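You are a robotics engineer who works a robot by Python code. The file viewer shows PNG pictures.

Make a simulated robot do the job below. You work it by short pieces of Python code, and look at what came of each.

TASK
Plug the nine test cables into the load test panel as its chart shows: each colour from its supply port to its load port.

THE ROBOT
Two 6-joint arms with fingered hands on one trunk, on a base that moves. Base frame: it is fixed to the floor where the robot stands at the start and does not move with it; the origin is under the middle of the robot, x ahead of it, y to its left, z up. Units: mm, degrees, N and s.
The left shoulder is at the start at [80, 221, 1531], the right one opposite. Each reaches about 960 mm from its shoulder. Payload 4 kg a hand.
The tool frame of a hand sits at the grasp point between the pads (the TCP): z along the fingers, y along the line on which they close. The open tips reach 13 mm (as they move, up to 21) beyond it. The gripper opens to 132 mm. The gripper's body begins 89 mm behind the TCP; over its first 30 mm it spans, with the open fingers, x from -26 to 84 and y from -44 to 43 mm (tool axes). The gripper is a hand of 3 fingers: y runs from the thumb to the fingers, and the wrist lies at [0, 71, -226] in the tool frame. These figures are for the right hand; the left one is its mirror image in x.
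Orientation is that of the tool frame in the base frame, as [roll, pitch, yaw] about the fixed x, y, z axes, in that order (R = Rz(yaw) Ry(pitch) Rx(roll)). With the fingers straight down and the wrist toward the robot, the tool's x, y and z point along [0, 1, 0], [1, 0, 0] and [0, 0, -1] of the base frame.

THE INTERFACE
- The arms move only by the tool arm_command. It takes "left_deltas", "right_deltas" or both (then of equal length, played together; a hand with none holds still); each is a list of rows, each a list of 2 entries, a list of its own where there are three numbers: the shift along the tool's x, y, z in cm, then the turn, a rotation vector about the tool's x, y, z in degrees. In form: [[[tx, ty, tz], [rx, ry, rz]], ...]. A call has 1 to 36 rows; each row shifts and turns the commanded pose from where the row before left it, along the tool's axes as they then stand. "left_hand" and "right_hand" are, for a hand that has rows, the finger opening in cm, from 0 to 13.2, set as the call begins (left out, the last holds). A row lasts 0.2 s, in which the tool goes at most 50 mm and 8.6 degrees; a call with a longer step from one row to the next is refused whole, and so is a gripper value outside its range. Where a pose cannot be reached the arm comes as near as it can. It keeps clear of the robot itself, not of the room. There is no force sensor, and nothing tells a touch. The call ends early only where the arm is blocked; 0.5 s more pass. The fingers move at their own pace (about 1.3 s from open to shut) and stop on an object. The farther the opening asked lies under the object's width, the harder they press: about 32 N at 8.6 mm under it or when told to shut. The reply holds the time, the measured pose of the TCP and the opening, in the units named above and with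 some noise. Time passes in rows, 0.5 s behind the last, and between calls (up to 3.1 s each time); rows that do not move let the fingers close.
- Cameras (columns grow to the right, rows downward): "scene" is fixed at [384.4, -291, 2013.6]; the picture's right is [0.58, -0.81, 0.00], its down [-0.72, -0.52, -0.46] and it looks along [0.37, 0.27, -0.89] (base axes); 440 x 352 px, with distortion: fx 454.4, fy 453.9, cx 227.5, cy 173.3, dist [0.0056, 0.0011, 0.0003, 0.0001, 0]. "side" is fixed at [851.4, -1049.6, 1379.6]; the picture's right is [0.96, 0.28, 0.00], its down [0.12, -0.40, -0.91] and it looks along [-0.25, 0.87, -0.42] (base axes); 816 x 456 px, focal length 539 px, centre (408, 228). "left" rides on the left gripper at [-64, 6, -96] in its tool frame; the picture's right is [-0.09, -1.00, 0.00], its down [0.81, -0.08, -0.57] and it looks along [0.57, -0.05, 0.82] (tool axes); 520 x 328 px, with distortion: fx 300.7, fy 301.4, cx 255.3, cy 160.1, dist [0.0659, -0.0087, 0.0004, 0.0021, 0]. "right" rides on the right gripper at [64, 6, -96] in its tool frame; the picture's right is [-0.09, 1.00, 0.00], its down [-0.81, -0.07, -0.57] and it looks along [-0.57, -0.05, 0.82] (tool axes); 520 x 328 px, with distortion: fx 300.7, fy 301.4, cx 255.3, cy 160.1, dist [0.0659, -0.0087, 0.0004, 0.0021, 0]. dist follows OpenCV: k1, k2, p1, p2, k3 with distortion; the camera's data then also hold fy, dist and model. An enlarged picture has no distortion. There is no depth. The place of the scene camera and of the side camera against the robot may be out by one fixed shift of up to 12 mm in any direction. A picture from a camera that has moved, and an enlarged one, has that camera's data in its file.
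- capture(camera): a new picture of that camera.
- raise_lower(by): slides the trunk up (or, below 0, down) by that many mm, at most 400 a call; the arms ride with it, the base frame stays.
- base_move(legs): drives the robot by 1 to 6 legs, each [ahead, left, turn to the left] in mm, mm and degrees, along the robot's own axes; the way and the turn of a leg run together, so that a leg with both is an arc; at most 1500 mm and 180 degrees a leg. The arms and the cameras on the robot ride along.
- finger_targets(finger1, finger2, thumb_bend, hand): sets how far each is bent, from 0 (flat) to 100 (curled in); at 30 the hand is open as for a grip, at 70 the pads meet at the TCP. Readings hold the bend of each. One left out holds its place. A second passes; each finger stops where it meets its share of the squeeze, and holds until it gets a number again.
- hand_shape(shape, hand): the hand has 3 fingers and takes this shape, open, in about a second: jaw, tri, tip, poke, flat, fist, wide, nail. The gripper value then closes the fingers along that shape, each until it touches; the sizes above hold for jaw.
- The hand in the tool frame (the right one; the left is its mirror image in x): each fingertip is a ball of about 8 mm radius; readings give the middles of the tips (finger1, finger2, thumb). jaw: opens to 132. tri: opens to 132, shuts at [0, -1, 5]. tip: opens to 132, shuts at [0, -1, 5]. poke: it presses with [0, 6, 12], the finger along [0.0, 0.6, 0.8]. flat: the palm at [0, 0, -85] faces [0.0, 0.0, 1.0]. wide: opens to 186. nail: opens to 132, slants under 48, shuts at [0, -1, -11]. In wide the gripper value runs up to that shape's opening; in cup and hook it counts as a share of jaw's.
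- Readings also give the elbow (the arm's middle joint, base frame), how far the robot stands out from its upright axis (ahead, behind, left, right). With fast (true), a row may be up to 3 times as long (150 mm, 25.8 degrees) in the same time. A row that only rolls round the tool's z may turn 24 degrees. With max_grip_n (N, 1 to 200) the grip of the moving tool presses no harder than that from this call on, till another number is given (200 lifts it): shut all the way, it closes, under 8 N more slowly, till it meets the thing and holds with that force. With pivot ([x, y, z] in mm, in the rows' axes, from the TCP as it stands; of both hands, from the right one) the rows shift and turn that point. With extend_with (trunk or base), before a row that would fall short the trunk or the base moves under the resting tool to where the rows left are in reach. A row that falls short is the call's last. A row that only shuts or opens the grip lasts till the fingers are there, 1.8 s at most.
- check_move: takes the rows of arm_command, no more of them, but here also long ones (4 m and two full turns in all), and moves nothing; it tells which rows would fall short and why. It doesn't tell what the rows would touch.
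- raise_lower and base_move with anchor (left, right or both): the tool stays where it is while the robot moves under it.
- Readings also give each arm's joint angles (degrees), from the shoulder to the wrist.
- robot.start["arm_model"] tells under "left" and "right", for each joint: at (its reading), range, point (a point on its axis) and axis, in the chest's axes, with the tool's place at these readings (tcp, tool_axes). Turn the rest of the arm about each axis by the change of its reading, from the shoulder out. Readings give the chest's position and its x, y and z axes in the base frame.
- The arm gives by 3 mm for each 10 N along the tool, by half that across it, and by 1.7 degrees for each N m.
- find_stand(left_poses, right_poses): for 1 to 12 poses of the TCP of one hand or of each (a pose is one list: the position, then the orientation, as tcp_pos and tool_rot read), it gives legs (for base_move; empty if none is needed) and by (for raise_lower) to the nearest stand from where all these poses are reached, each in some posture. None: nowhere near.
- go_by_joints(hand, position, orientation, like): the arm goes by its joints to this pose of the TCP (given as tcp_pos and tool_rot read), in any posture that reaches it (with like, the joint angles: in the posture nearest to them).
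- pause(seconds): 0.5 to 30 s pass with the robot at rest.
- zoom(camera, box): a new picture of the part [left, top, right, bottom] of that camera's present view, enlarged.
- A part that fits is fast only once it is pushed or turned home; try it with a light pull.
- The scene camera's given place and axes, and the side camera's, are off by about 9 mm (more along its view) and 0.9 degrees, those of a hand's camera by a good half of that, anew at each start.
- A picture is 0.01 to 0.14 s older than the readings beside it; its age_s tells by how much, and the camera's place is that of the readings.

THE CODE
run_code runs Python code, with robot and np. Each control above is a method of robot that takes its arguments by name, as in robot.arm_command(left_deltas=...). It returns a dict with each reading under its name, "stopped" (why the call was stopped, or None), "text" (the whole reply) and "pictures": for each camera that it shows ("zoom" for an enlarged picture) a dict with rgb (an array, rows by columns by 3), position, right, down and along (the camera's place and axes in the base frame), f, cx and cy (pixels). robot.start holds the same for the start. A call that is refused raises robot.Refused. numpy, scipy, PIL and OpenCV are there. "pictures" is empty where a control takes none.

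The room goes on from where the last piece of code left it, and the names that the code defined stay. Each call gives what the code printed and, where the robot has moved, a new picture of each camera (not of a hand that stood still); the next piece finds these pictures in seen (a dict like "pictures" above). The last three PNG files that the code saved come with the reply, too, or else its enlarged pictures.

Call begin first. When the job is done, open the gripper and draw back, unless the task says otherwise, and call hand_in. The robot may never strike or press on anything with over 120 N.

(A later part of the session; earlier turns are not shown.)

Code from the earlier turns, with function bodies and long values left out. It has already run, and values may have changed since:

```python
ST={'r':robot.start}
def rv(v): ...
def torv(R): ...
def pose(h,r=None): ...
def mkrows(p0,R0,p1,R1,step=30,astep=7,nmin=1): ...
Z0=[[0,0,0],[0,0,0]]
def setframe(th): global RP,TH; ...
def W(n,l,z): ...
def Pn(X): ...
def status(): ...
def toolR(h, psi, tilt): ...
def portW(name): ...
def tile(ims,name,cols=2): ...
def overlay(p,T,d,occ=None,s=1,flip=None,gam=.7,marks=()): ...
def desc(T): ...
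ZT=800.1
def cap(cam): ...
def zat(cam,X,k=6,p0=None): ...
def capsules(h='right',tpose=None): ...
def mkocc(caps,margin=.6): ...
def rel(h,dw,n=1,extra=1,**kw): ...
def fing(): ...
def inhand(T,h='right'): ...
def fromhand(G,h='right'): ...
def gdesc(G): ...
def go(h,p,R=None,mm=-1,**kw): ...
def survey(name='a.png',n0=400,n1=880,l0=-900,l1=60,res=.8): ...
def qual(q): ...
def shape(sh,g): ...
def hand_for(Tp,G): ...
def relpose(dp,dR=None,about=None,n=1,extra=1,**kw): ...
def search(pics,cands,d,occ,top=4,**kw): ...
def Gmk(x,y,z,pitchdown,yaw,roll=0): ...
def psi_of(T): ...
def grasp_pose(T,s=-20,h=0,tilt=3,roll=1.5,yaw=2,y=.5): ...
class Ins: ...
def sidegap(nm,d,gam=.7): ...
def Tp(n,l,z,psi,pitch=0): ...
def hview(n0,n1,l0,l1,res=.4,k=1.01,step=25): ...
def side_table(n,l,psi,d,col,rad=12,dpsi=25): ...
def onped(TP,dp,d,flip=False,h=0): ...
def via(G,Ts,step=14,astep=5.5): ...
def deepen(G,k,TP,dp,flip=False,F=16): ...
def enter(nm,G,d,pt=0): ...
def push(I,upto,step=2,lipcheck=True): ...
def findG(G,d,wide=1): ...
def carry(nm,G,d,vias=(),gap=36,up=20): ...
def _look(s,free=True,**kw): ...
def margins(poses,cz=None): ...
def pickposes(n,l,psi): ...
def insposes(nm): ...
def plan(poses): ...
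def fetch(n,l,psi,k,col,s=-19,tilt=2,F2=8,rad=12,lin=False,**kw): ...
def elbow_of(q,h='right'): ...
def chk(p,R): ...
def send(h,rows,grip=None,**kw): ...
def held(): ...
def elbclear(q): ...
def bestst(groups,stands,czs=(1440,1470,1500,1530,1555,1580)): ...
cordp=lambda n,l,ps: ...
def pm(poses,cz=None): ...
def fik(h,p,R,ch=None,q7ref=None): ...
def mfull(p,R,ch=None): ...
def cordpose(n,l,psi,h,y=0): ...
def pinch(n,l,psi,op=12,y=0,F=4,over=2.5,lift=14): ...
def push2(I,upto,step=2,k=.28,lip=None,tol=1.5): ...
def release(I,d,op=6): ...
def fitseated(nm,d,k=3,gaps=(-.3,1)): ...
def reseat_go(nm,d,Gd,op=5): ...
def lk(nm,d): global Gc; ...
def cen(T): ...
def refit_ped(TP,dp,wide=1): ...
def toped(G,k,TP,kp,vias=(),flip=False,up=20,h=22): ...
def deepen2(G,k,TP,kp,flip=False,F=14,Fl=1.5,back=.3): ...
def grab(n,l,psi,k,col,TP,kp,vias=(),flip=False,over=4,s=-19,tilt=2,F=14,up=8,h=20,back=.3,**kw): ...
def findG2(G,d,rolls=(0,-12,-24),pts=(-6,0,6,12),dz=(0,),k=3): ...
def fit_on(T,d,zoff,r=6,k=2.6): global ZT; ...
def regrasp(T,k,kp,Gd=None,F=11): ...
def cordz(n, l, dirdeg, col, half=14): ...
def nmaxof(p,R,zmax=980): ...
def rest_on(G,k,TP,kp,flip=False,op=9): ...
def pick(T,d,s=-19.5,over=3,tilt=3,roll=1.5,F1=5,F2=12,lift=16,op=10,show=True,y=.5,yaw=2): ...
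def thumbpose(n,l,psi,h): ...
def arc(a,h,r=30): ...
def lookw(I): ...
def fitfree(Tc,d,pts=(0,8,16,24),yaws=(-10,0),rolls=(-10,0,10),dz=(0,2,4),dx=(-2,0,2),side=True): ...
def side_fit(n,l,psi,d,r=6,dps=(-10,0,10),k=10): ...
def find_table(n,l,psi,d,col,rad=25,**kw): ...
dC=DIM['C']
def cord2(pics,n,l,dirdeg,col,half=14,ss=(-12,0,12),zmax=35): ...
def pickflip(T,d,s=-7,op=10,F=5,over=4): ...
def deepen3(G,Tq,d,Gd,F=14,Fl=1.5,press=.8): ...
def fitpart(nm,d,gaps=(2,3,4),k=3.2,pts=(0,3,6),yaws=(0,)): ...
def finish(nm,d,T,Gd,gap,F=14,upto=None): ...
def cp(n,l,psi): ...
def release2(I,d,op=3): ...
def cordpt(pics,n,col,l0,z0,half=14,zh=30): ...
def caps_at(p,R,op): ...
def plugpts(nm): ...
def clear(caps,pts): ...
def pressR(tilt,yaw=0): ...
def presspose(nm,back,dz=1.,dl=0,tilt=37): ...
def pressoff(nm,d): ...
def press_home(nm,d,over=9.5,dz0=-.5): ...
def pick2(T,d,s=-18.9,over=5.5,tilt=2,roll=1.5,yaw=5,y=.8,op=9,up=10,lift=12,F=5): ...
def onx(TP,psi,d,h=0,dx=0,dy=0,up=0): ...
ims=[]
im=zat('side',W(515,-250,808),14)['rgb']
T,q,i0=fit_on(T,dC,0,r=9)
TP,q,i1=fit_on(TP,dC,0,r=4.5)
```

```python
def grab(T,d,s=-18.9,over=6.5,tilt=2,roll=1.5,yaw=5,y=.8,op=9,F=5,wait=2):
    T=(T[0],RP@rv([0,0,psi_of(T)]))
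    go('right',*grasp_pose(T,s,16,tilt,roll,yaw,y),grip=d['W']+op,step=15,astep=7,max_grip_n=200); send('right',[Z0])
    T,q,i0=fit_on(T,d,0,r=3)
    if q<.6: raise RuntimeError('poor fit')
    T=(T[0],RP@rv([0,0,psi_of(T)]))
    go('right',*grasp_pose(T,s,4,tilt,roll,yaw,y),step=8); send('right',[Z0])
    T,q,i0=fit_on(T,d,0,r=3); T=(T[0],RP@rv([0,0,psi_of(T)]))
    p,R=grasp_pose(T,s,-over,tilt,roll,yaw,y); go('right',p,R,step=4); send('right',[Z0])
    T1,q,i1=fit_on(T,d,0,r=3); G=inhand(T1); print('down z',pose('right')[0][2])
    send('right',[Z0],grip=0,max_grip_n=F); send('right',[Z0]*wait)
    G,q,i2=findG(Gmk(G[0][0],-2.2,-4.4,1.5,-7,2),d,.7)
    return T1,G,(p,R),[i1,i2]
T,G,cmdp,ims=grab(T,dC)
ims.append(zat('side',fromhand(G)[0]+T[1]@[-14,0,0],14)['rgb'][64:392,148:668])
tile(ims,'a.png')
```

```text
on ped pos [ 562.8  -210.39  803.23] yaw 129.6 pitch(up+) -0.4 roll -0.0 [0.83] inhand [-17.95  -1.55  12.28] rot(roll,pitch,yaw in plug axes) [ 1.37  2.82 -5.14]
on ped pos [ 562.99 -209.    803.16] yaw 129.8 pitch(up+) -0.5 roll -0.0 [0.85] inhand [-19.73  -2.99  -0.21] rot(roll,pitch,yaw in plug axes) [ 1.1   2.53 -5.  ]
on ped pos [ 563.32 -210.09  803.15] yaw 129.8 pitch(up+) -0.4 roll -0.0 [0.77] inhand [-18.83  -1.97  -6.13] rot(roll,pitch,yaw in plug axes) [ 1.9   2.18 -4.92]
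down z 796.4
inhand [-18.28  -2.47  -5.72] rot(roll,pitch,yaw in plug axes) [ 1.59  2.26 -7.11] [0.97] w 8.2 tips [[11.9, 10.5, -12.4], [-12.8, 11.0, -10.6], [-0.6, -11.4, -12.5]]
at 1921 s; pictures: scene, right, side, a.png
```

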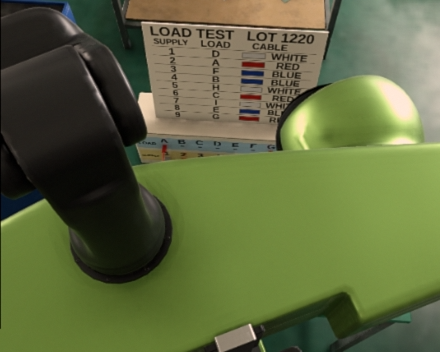

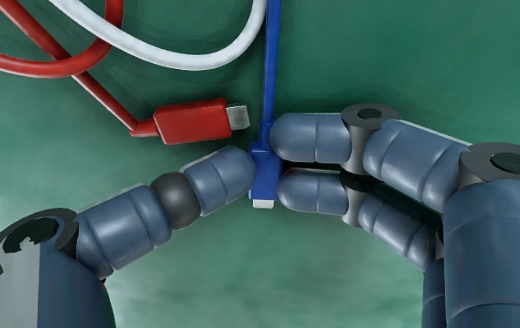

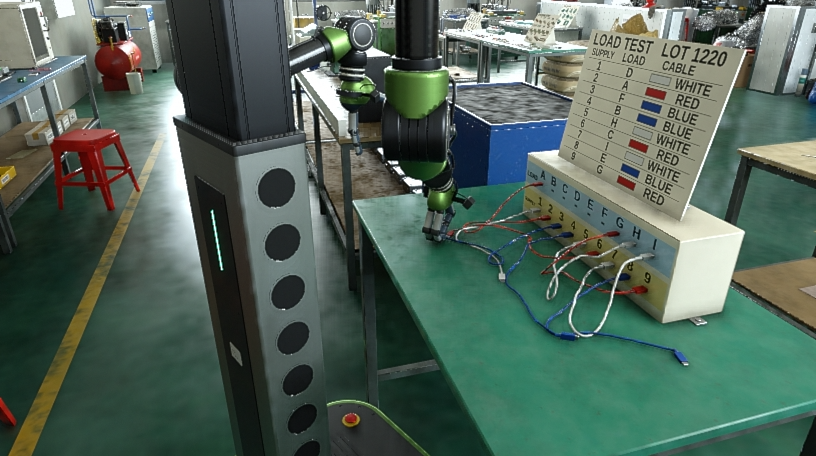

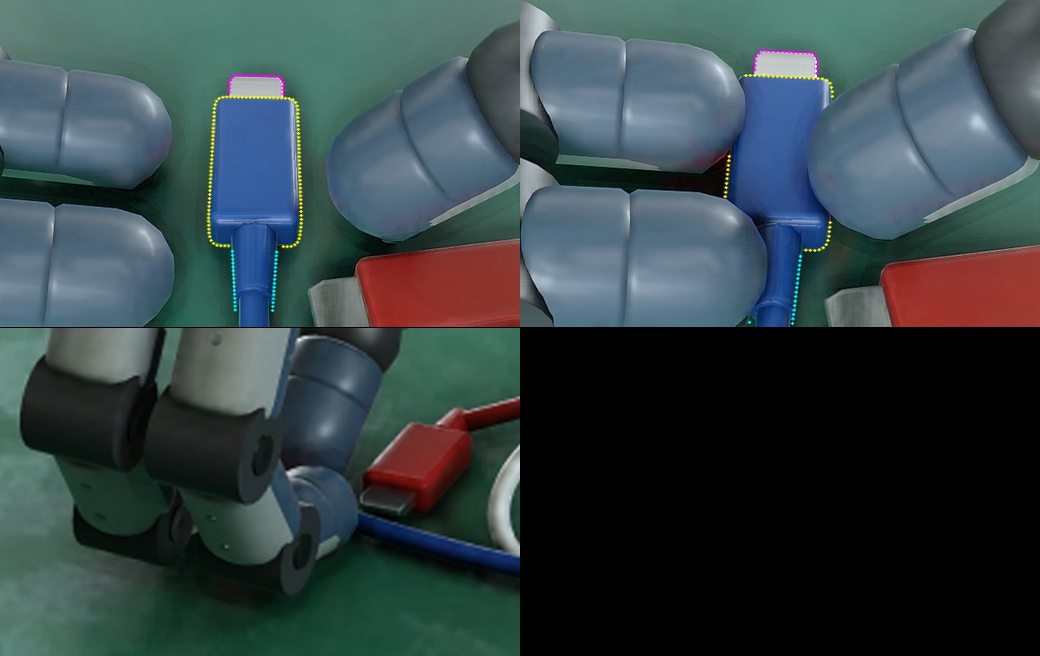

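```python
Tn=fromhand(G); p0,R0=pose('right'); pc=cmdp[0].copy()
pc=np.array([p0[0],p0[1],pc[2]])
Tq=onx(TP,111,dC,h=2.5,dx=1.5,up=2); p2,R2=hand_for(Tq,G)
p1=np.array([p0[0],p0[1],p2[2]+.5])
rows=mkrows(pc,R0,p1,R0,step=8)+mkrows(p1,R0,p2,R2,step=10,astep=5)+[Z0]
print(len(rows),Pn(p2))
send('right',rows); print(Pn(pose('right')[0]),fing())
G2,q,i0=findG(G,dC,.8); print(desc(fromhand(G2)))
tile([i0,zat('side',Tq[0]+Tq[1]@[-12,0,0],10)['rgb'][64:392,148:668]],'a.png')
```

```text
7 [ 604.87 -223.41  806.08]
[ 603.66 -224.98  807.2 ] w 6.4 tips [[11.5, 10.2, -11.5], [-12.8, 11.0, -10.6], [-0.6, -11.4, -12.5]]
inhand [-18.51  -2.14  -4.79] rot(roll,pitch,yaw in plug axes) [ 2.3   0.47 -6.49] [0.98] w 6.4 tips [[11.5, 10.2, -11.5], [-12.8, 11.0, -10.6], [-0.6, -11.4, -12.5]]
pos [ 596.91 -208.05  813.36] yaw 111.5 pitch(up+) 3.7 roll 0.9
at 1923 s; pictures: scene, right, side, a.png
```

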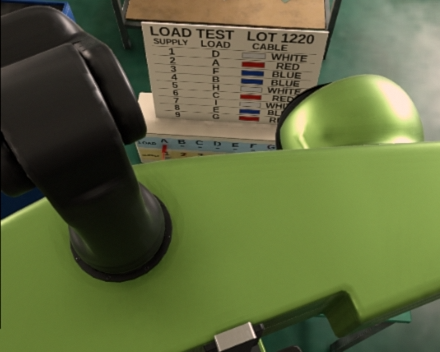

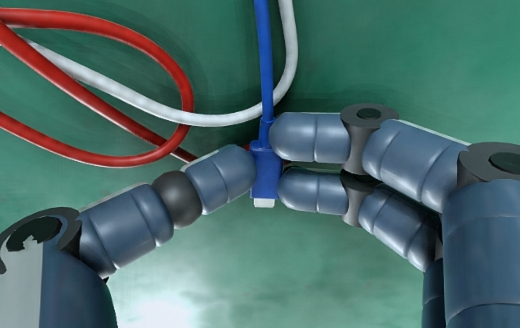

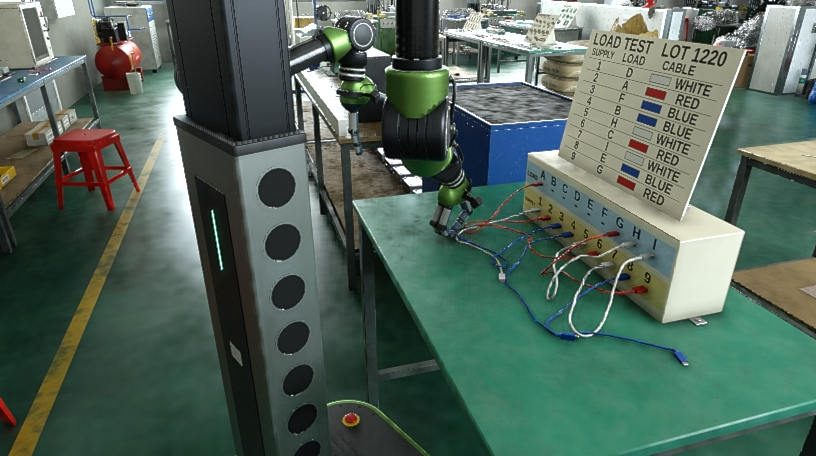

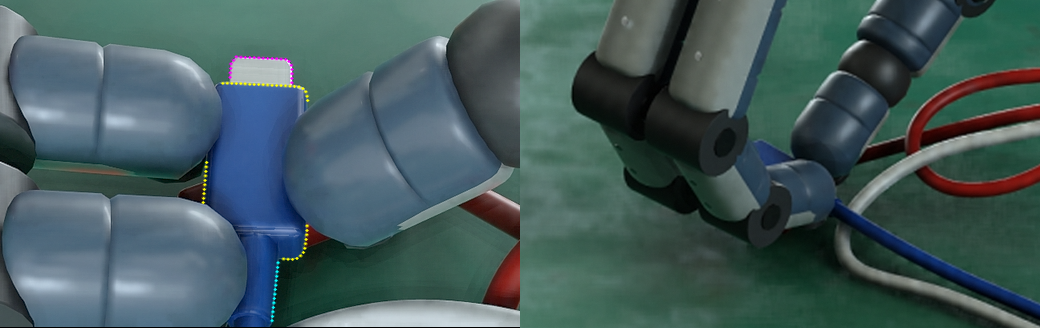

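```python
G=G2
Tq=onx(TP,111,dC,h=0,dx=1.5,up=0)
go('right',*hand_for(Tq,G),step=2,astep=2); send('right',[Z0],grip=0,max_grip_n=1.5)
send('right',[Z0]*3,grip=dC['W']+5,max_grip_n=200)
T,ims=fitfree(Tq,dC,pts=(-6,0,8,16),yaws=(-8,0,8),rolls=(-8,0,8),dz=(0,2),dx=(-2,0,2))
print(fing()); tile(ims,'a.png')
```

```text
hand pos [ 593.96 -209.23  810.37] yaw 120.8 pitch(up+) -1.8 roll -1.5 [1.0] inhand [-18.92   2.71  -6.46] rot(roll,pitch,yaw in plug axes) [0.74 2.1  3.34]
side pos [ 594.3  -205.25  809.66] yaw 118.4 pitch(up+) -3.8 roll 20.5 [0.89] inhand [-22.29   0.61  -5.63] rot(roll,pitch,yaw in plug axes) [22.79  4.32  0.23]
w 17.8 tips [[12.0, 15.9, -11.0], [-12.5, 16.5, -11.4], [0.2, -18.1, -11.9]]
at 1926 s; pictures: scene, right, side, a.png
```

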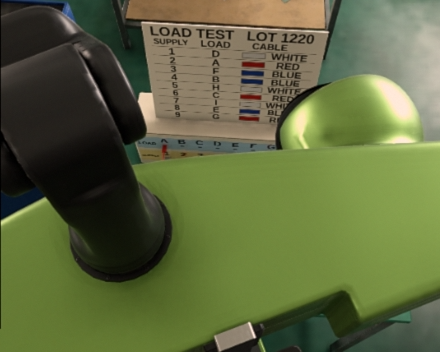

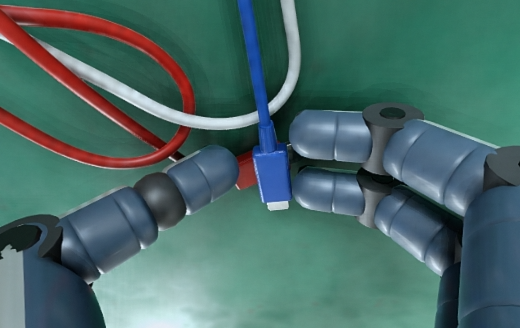

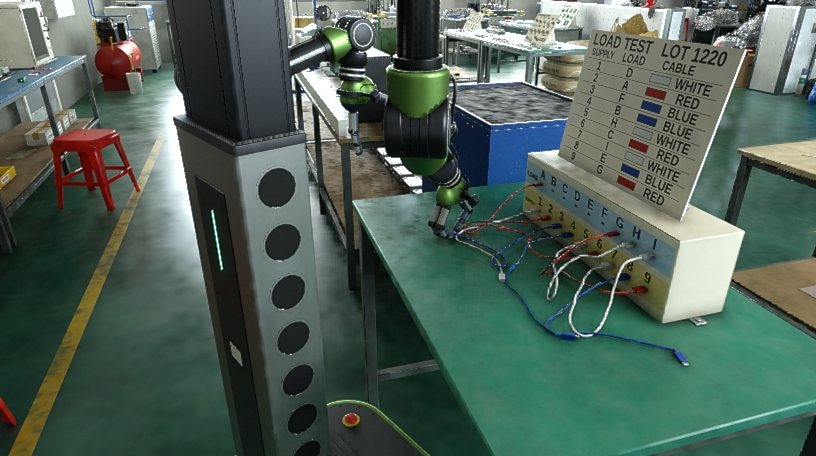

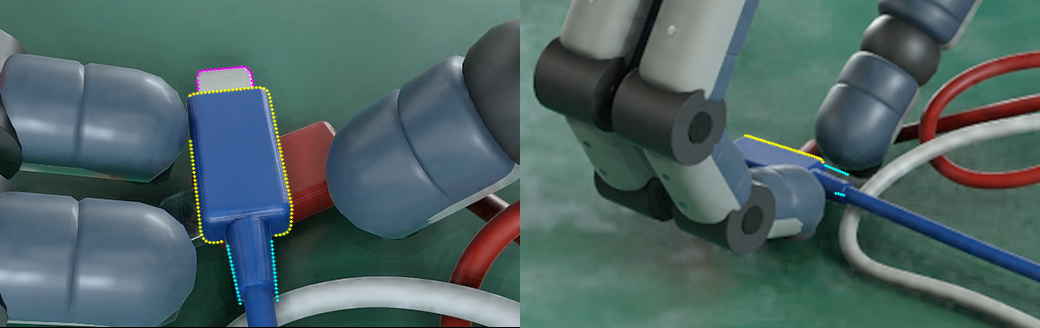

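```python
pc=zat('right',T[0]+T[1]@[-12,0,-4],3.2)
occ=mkocc(capsules()+[(T[0]+T[1]@[-4,0,0],T[0]+T[1]@[-20,0,0],6.3)])
X=TP[0]+TP[1]@[-12,0,0]
c=[(X+TP[1]@[a,b,0]+TP[1]@rv([0,0,k])@[12,0,0],TP[1]@rv([0,0,k])) for a in(-2,0,2) for b in(-2,0,2) for k in(-6,0,6)]
TP2,_,q=search([pc],c,dC,occ,top=6,flat=1); print(desc(TP2),qual(q),gdesc(inhand(TP2)))
p,R=pose('right')
for nm,TT in (('old',TP),('new',TP2)):
    print(nm,[ (R.T@(TT[0]+TT[1]@v-p)).round(1) for v in ([0,6.25,3.25],[-24,6.25,3.25],[0,-6.25,3.25],[-24,-6.25,3.25])])
tile([overlay(pc,TP,dC,occ),overlay(pc,TP2,dC,occ),zat('side',X,16)['rgb'][64:392,148:668]],'a.png')
```

```text
pos [ 597.47 -224.82  803.36] yaw -129.5 pitch(up+) -0.0 roll -0.0 [0.97] inhand [-3.42  7.07  0.28] rot(roll,pitch,yaw in plug axes) [  1.85  -2.02 113.03]
old [array([ 4.4,  8.1, -3.1]), array([ -4.3, -14.2,  -2.1]), array([-7.2, 12.6, -3.2]), array([-15.9,  -9.7,  -2.2])]
new [array([ 2.3,  4.5, -2.9]), array([ -7.1, -17.6,  -2. ]), array([-9.2,  9.4, -3. ]), array([-18.6, -12.7,  -2.1])]
at 1926 s; pictures: a.png
```

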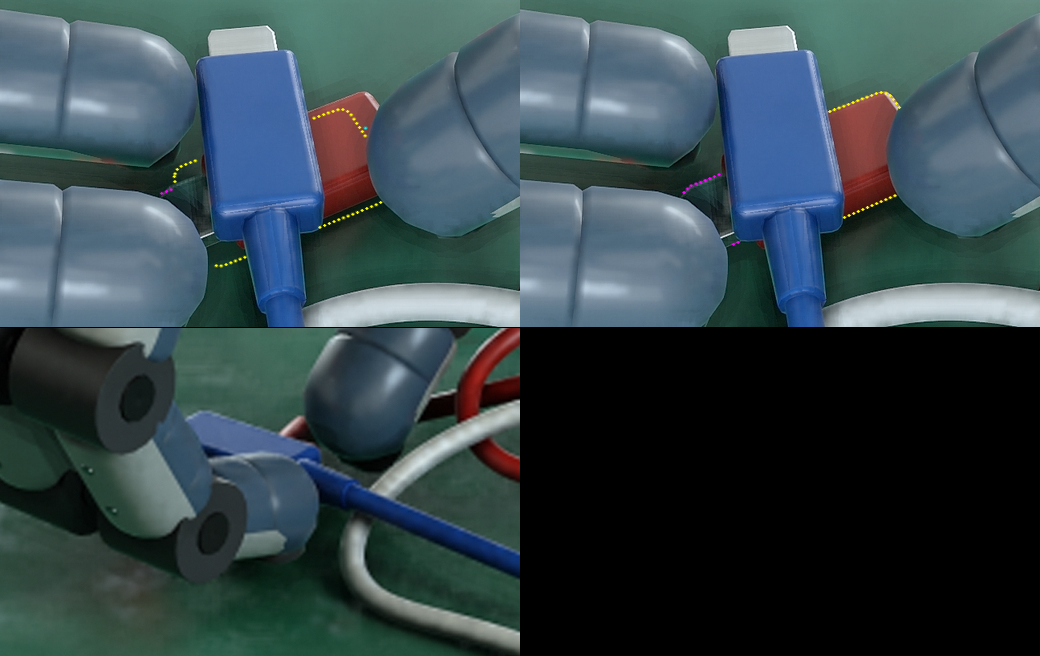

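```python
TP=TP2
Tl=(T[0].copy(),RP@rv([0,0,112])); Tl=(T[0]+T[1]@[-16,0,0]+Tl[1]@[16,0,0]+Tl[1]@[0,-1.0,0],Tl[1]); Tl[0][2]=ZT+6.5+3.25
Gd=Gmk(-20.3,-2.5,-9.7,5,-7,-3)
p,R=hand_for(Tl,Gd); p0,R0=pose('right'); print((R0.T@(p-p0)).round(1),torv(R0.T@R).round(1))
go('right',p,R,step=1.5,astep=2,grip=dC['W']+7); send('right',[Z0])
T,ims=fitfree(T,dC,pts=(-6,0,8),yaws=(-8,0,8),rolls=(-8,0,8),dz=(-1,1),dx=(-2,0,2))
print(fing(),pose('right')[0][2],p[2]); tile(ims,'a.png')
```

```text
[0.7 2.2 5.3] [-5.1 -4.8 -1.4]
hand pos [ 592.8  -209.37  809.23] yaw 122.9 pitch(up+) 0.2 roll -0.1 [1.0] inhand [-19.91   2.34  -8.34] rot(roll,pitch,yaw in plug axes) [-2.3   5.2   4.06]
side pos [ 590.75 -211.02  810.44] yaw 127.4 pitch(up+) 1.5 roll -2.5 [0.96] inhand [-19.56   4.99  -9.47] rot(roll,pitch,yaw in plug axes) [-4.36  3.77  8.72]
w 19.7 tips [[11.9, 17.6, -11.8], [-12.1, 17.8, -11.0], [0.2, -18.1, -11.9]] 799.0 798.4883292851672
at 1928 s; pictures: scene, right, side, a.png
```

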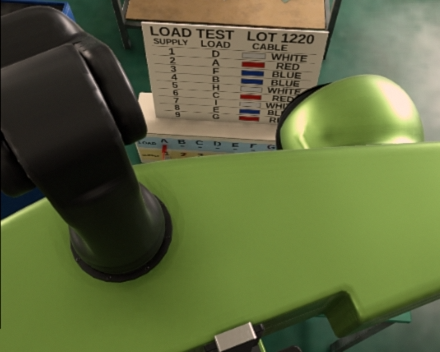

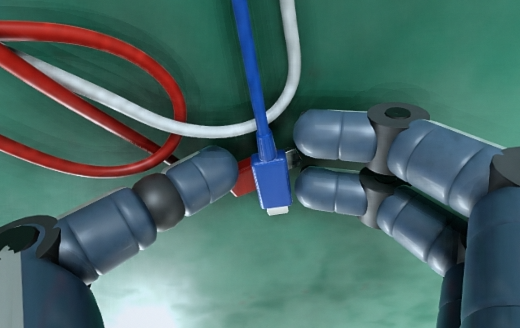

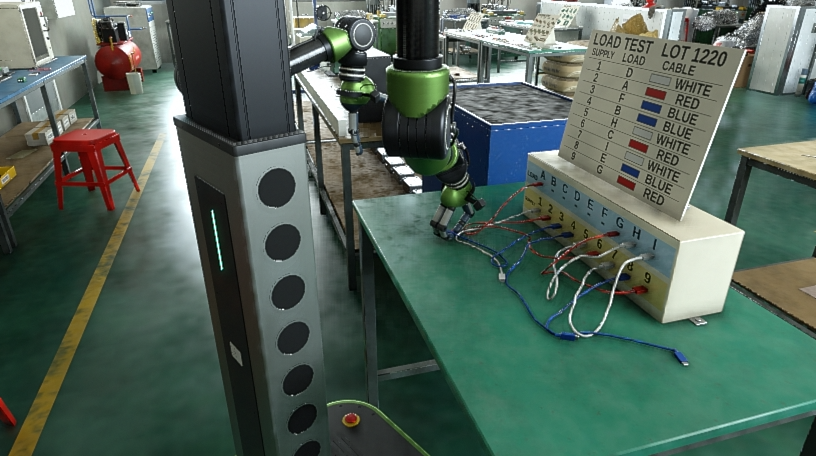

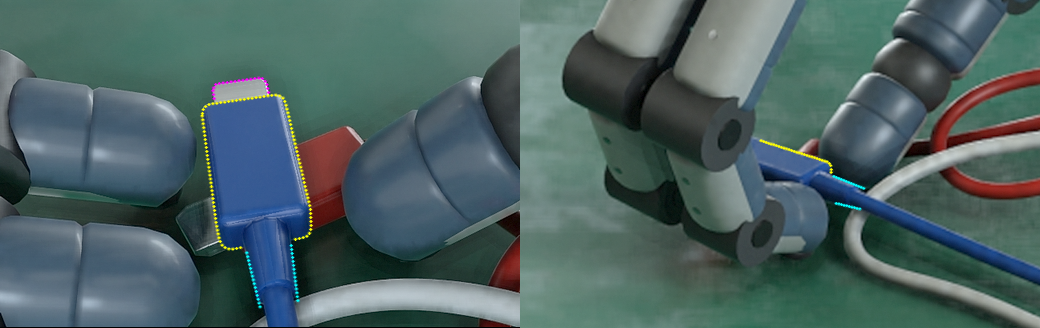

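```python
relpose(pose('right')[1]@[0,.7,0]+[0,0,-.6])
send('right',[Z0],grip=0,max_grip_n=4); send('right',[Z0]*3); G,q,i1=findG(Gd,dC)
rel('right',[0,0,14],n=3); G,q,i2=findG(G,dC)
if q>.7 and G[0][2]<-7.6: send('right',[Z0]*2,grip=0,max_grip_n=11); G,q,i3=findG(G,dC)
else: print('SHALLOW'); i3=i2
tile([i1,i2,i3,zat('side',fromhand(G)[0],8)['rgb'][64:392,148:668]],'a.png')
```

```text
inhand [-18.75   0.84 -10.7 ] rot(roll,pitch,yaw in plug axes) [-6.46  4.86  0.61] [0.44] w 7.6 tips [[12.7, 10.4, -11.1], [-12.5, 15.1, -11.0], [-0.3, -11.5, -12.0]]
inhand [-20.03   2.08  -9.3 ] rot(roll,pitch,yaw in plug axes) [-2.93  3.72  2.81] [0.99] w 7.3 tips [[12.7, 10.4, -11.1], [-12.5, 15.1, -11.0], [-0.3, -11.5, -12.0]]
inhand [-19.87   1.86  -9.55] rot(roll,pitch,yaw in plug axes) [-3.8   5.01  2.09] [0.95] w 7.0 tips [[12.7, 10.4, -11.1], [-11.7, 13.7, -10.9], [-0.7, -11.4, -13.7]]
at 1932 s; pictures: scene, right, side, a.png
```

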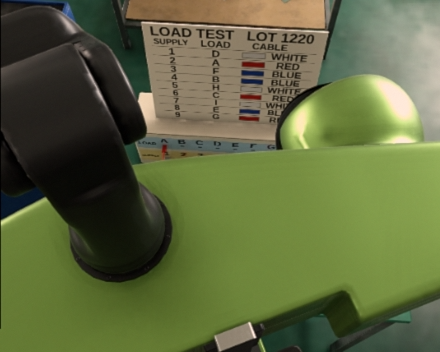

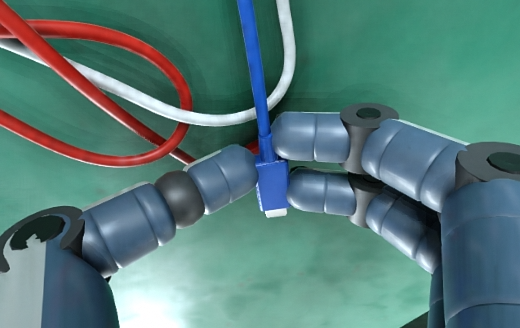

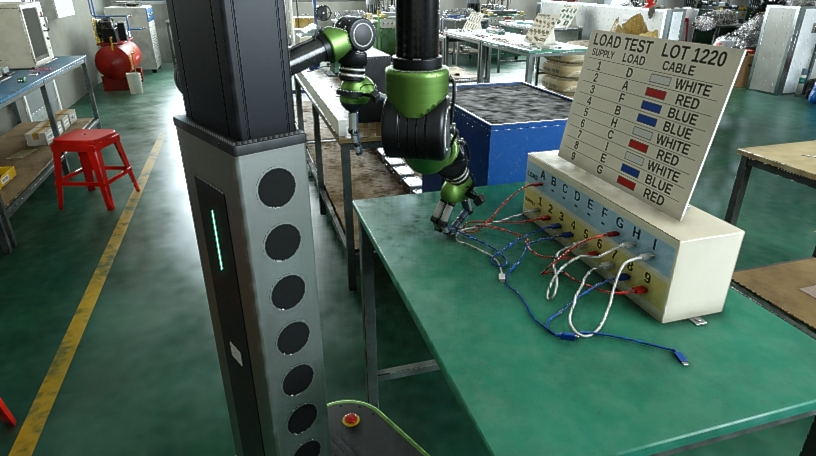

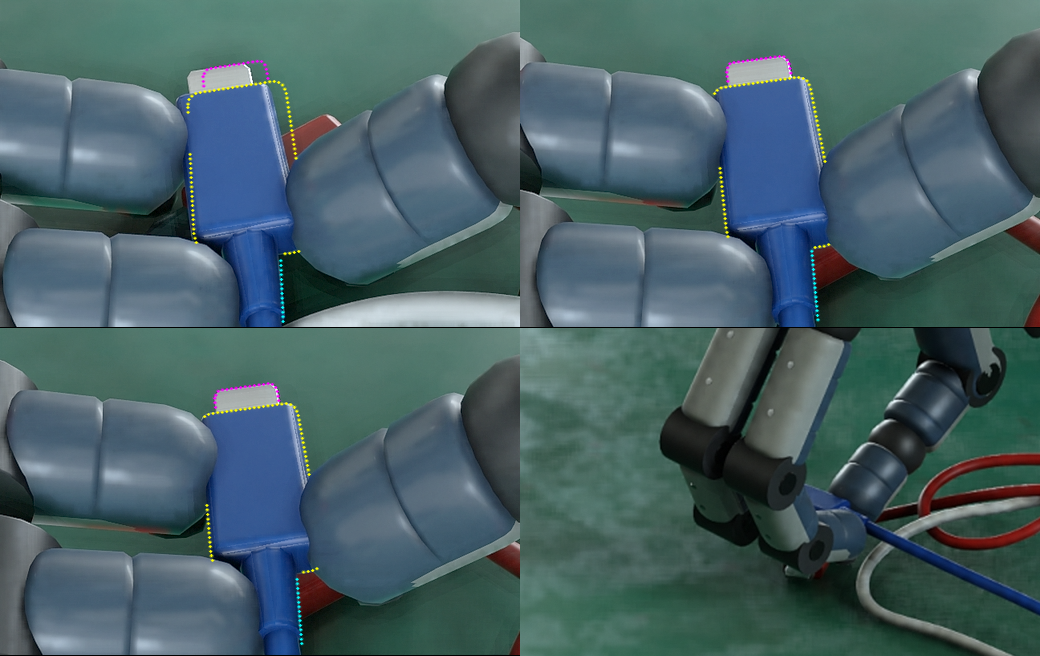

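```python
print(status())
ims=[]
via(G,[Tp(598,-222,850,108),Tp(625,-265,885,75)])
ims.append(zat('side',W(680,-330,850),3.2)['rgb'][64:392,148:668])
via(G,[Tp(665,-335,910,38)])
ims.append(zat('side',W(680,-330,850),3.2)['rgb'][64:392,148:668])
G,q,i0=findG(G,dC); ims.append(i0)
tile(ims,'a.png')
```

```text
left [ 466.96  -65.98 1036.4 ] [147.6, -0.2, 141.0] w 131.8 q [-4.9, -29.2, 0.0, 136.8, -0.2, -115.2, -0.2]
right [ 602.4  -226.79  812.1 ] [177.5, 5.3, -29.1] w 7.0 q [-38.2, -6.4, 0.0, 81.0, -24.0, -42.4, -131.5]
base [413.3, -191.6, 56.3] chest [413.8, -190.1, 1543.4] t 1931.8
None
inhand [-20.16   1.88  -9.25] rot(roll,pitch,yaw in plug axes) [-4.36  4.59  2.08] [0.97] w 6.9 tips [[12.7, 10.4, -11.1], [-11.7, 13.7, -10.9], [-0.7, -11.4, -13.7]]
at 1937 s; pictures: scene, right, side, a.png
```

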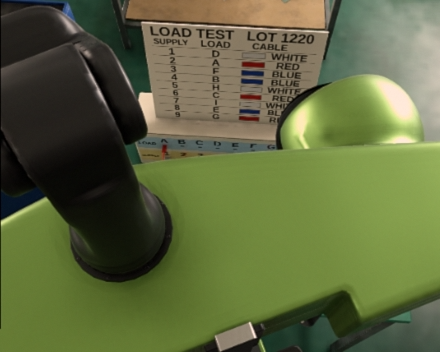

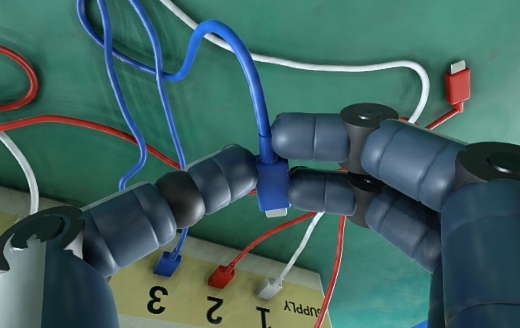

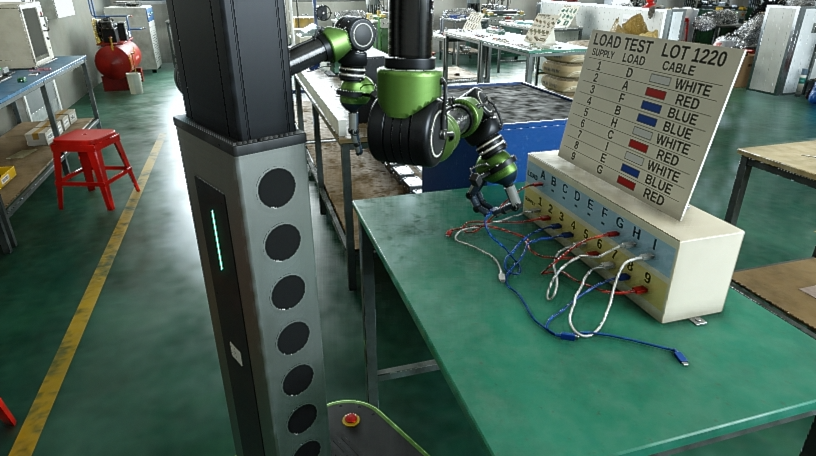

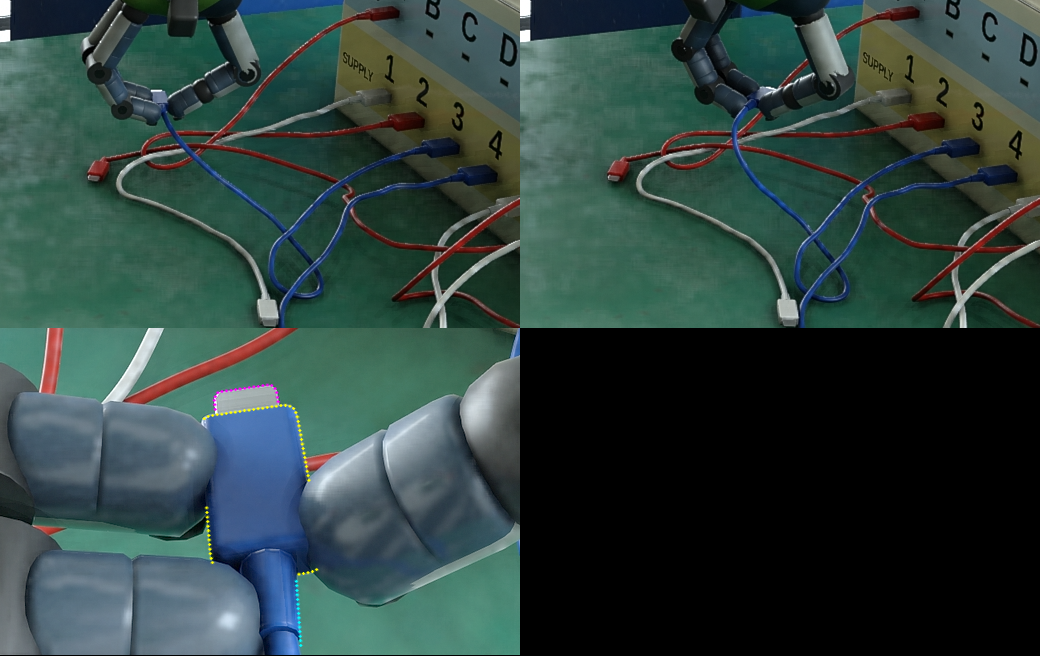

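```python
G,i0=carry('F',G,dC,vias=[Tp(700,-400,922,12),Tp(745,-465,922,0)],up=0)
tile([i0,zat('side',W(720,-420,860),3.2)['rgb'][64:392,148:668]],'a.png')
print(status())
```

```text
inhand [-19.99   1.76  -9.26] rot(roll,pitch,yaw in plug axes) [-3.34  5.27  1.68] [0.97] w 6.9 tips [[12.7, 10.4, -11.1], [-11.7, 13.7, -10.9], [-0.7, -11.4, -13.7]]
left [ 468.22  -67.36 1036.5 ] [147.6, -0.2, 141.0] w 131.8 q [-4.9, -29.2, 0.0, 136.8, -0.2, -115.2, -0.2]
right [ 782.68 -483.42  905.9 ] [175.5, 4.5, -150.4] w 6.9 q [4.9, -0.9, 0.0, 91.8, -34.8, -99.7, -70.1]
base [413.3, -191.6, 56.3] chest [416.1, -190.2, 1543.8] t 1942.3
None
at 1942 s; pictures: scene, right, side, a.png
```

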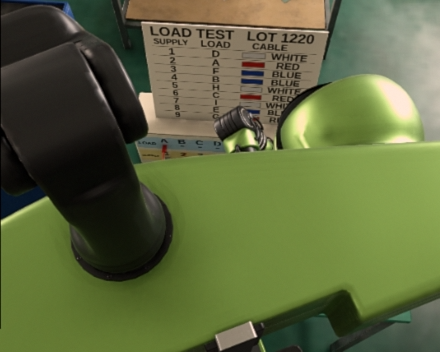

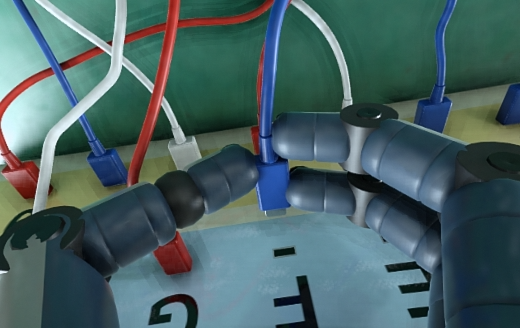

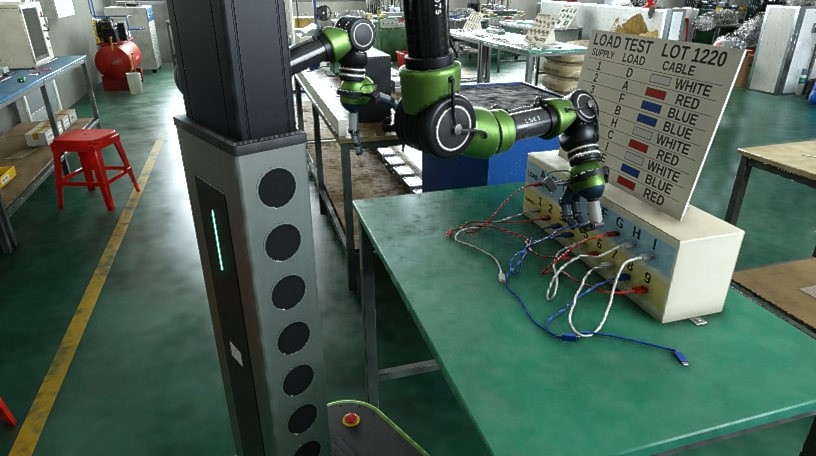

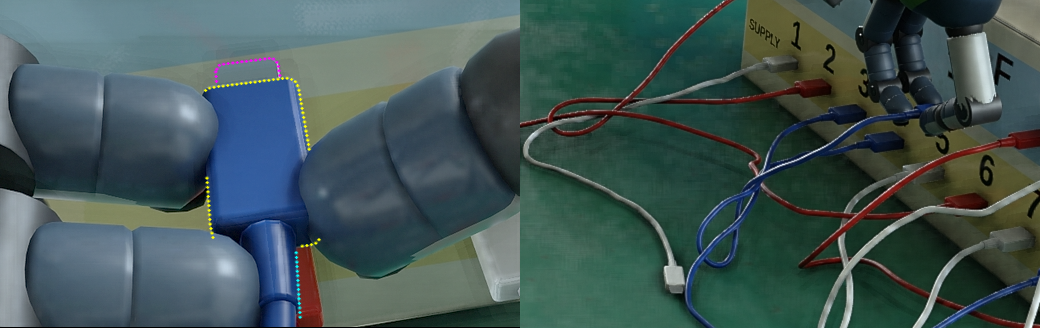

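```python
I=enter('F',G,dC)
ok=push2(I,7.5); print(ok,I.dep)
tile(I.ims[-2:],'a.png')
```

```text
t1942.3 tip-port [-27.89  -1.32   1.24] ypr [-0.7 -0.8  1. ] | G [-19.95   1.77  -9.33] [-3.5  5.3  1.7] F [0.95] w 6.9
t1943.3 tip-port [-10.92  -0.05  -0.77] ypr [ 0.2  0.2 -0.3] | G [-20.19   1.79  -9.07] [-3.7  5.1  1.7] F [0.97] w 6.9
c-11.3 tip [-10.9  -0.1  -0.8] ypr [ 0.  0. -0.] sh 5.74 G [-20.2   1.8  -9. ] [-4.  5.  2.] 0.97 F
c-7.9 tip [-7.3 -0.3  0.1] ypr [ 0.  0. -0.] sh 9.62 G [-20.4   1.8  -8.8] [-4.  5.  2.] 0.97 F
c-5.6 tip [-5.4  0.  -0.7] ypr [ 0.  1. -0.] sh 8.7 G [-20.4   1.8  -8.9] [-4.  5.  2.] 0.95 F
c-2.8 tip [-1.9 -0.6 -0.9] ypr [ 0.  1. -0.] sh 5.74 G [-20.6   1.8  -8.7] [-4.  4.  2.] 0.97 F
tilt 5.4 need 4.7
c1.5 tip [ 0.5 -0.1 -0.8] ypr [ 1.  0. -0.] sh 5.54 G [-20.6   2.2  -8.1] [-3.  5.  3.] 0.92 F'
c3.5 tip [ 2.9 -0.1 -1.8] ypr [ 1. -1.  0.] sh 5.1 G [-20.2   2.1  -8. ] [-3.  6.  2.] 0.93 F'
c5.5 tip [ 3.3 -0.1 -1.7] ypr [ 2.  1. -0.] sh 4.82 G [-20.1   2.3  -8.3] [-3.  5.  3.] 0.98 F'
c7.5 tip [ 3.6 -0.1 -1.6] ypr [ 1.  0. -0.] sh 4.58 G [-19.8   2.1  -8.2] [-4.  5.  3.] 0.93 F'
True 1.7199999999999998
at 1947 s; pictures: scene, right, side, a.png
```

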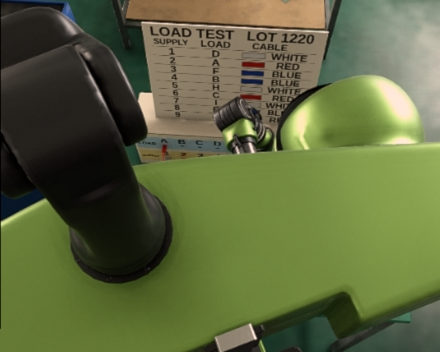

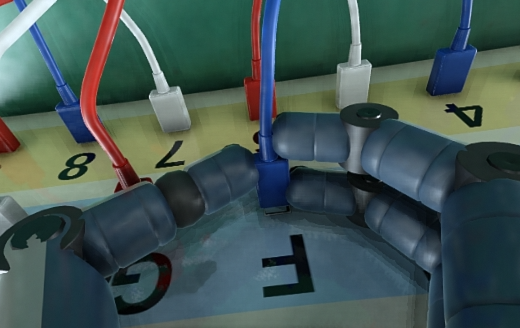

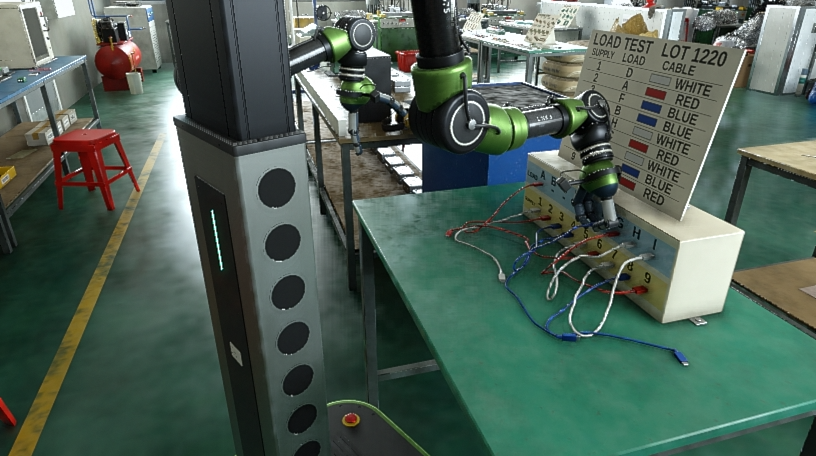

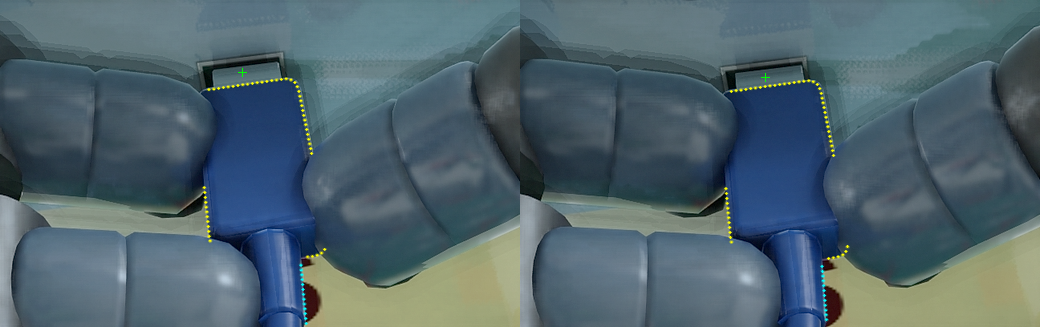

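```python
ok=push2(I,15.5); print(ok,I.dep)
tile(I.ims[-2:]+[zat('side',portW('F')+W(-15,0,10),9)['rgb'][64:392,148:668]],'a.png')
```

```text
c9.5 tip [ 3.7  0.  -1.1] ypr [ 1. -0. -0.] sh 3.94 G [-19.6   2.   -8. ] [-4.  6.  2.] 0.95 F'
c11.5 tip [ 4.9  0.2 -1.7] ypr [ 1. -0. -0.] sh 3.42 G [-19.5   2.3  -7.8] [-4.  5.  3.] 0.95 F'
c13.5 tip [ 8.8  0.6 -1.1] ypr [ 2.  2. -1.] sh 1.5 G [-19.9   2.5  -8.4] [-4.  3.  3.] 0.95 
c15.5 tip [ 9.3  0.8 -0.7] ypr [ 2.  2. -1.] sh 1.54 G [-19.9   2.5  -8.1] [-4.  4.  3.] 0.93 
True 4.76
at 1950 s; pictures: scene, right, side, a.png
```

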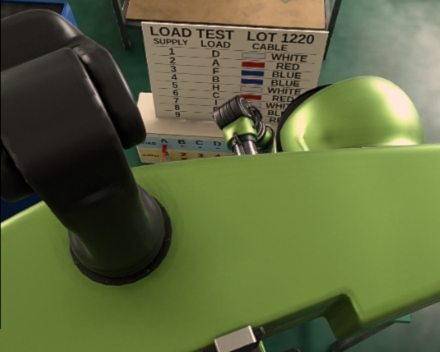

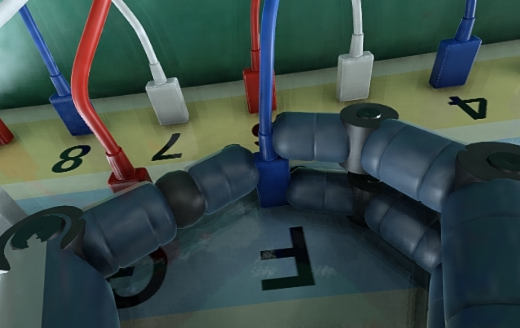

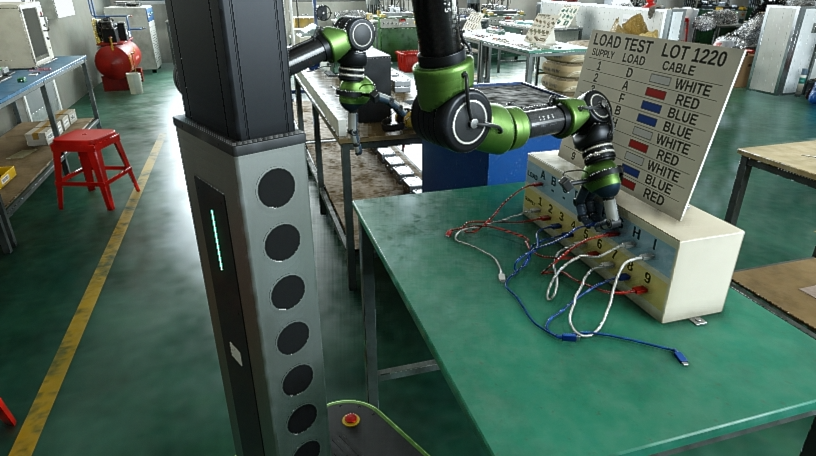

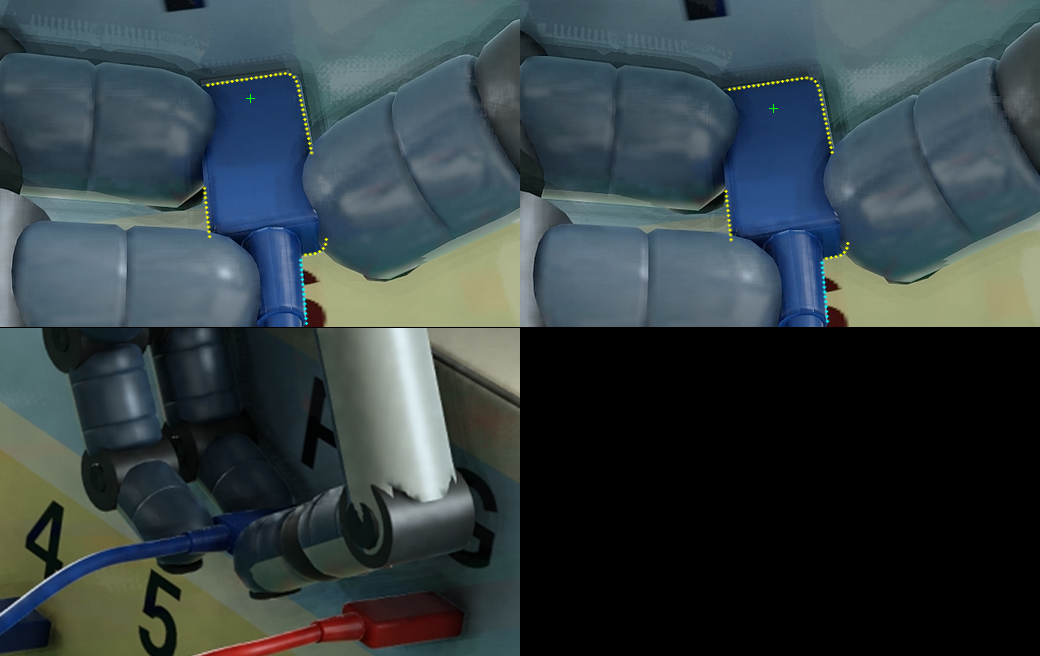

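```python
release(I,dC)
relpose(W(-30,40,20),n=3)
g,i0=sidegap('F',dC); g2,i1=sidegap('G',dC)
tile([i0,i1],'b.png'); survey('a.png')
```

```text
F side gap -0.58 dz -0.10  yaw -0.6 pitch(up+) -0.7 roll -0.3 [0.98]
G side gap -0.60 dz 0.02 3] yaw -0.2 pitch(up+) 0.0 roll 0.3 [1.0]
at 1958 s; pictures: scene, right, side, b.png, a.png
```

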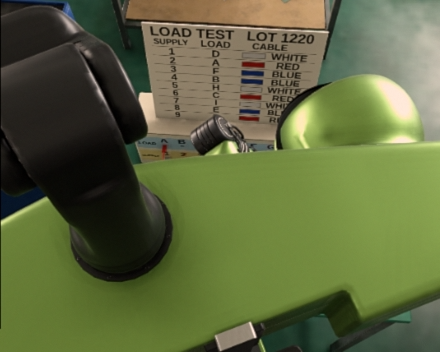

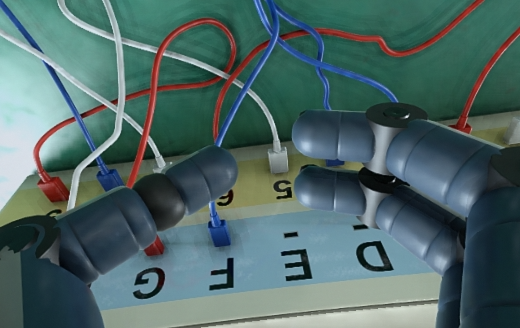

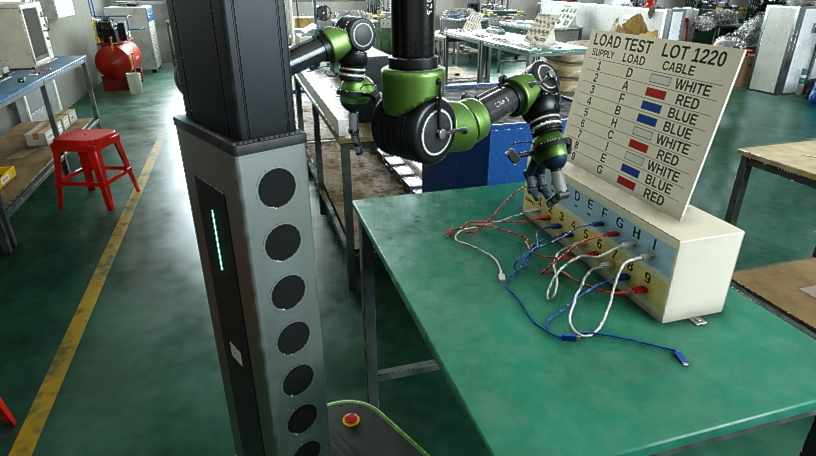

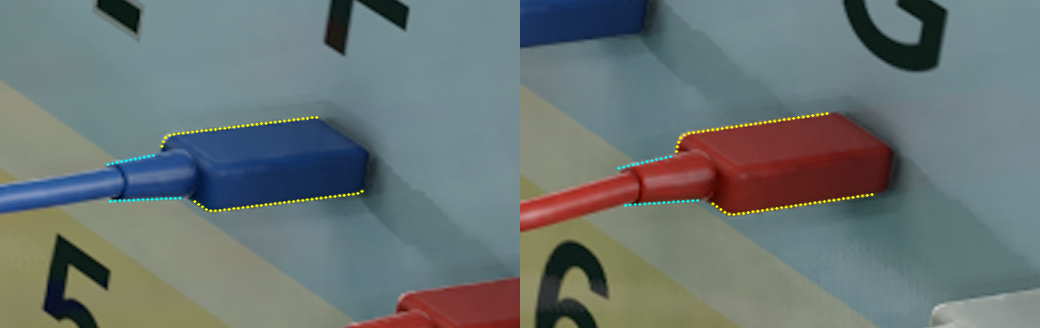

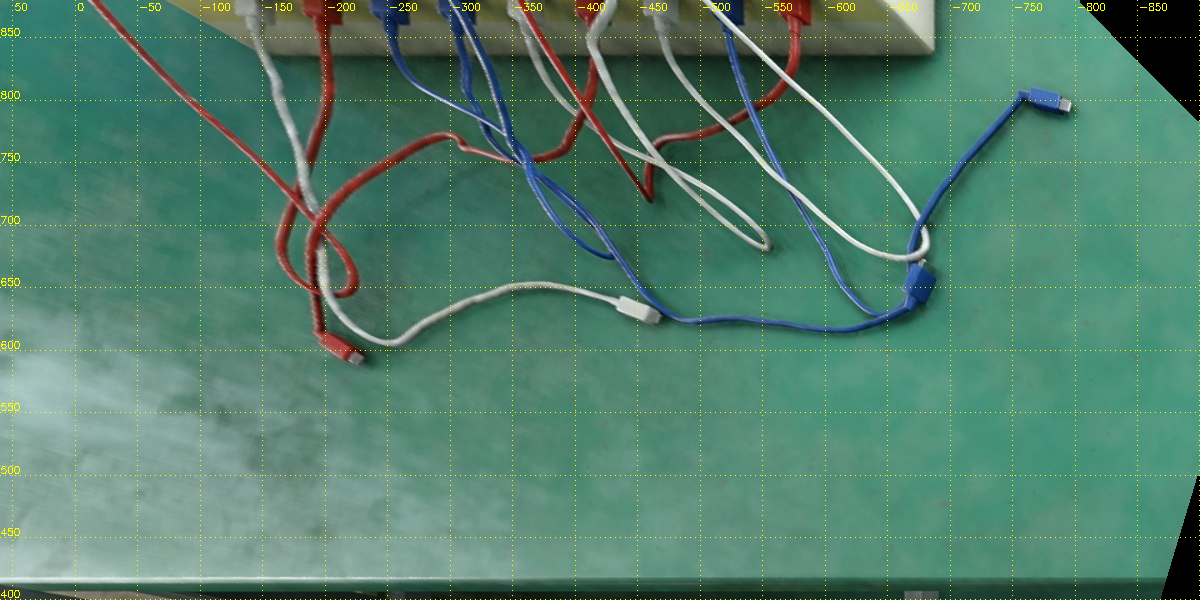

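```python
tile([zat('side',W(690,-650,820),5)['rgb'],zat('side',W(730,-420,840),6)['rgb']],'a.png',1)
print(status())
```

```text
left [ 467.55  -67.3  1036.  ] [147.5, -0.2, 141.3] w 131.8 q [-4.9, -29.2, 0.0, 136.8, -0.2, -115.2, -0.2]
right [ 722.25 -442.77  957.8 ] [176.5, 5.4, -149.3] w 19.2 q [-6.0, -7.2, 0.0, 106.7, -36.1, -112.0, -66.8]
base [413.3, -191.6, 56.3] chest [416.0, -191.5, 1542.7] t 1958.1
None
at 1958 s; pictures: a.png
```

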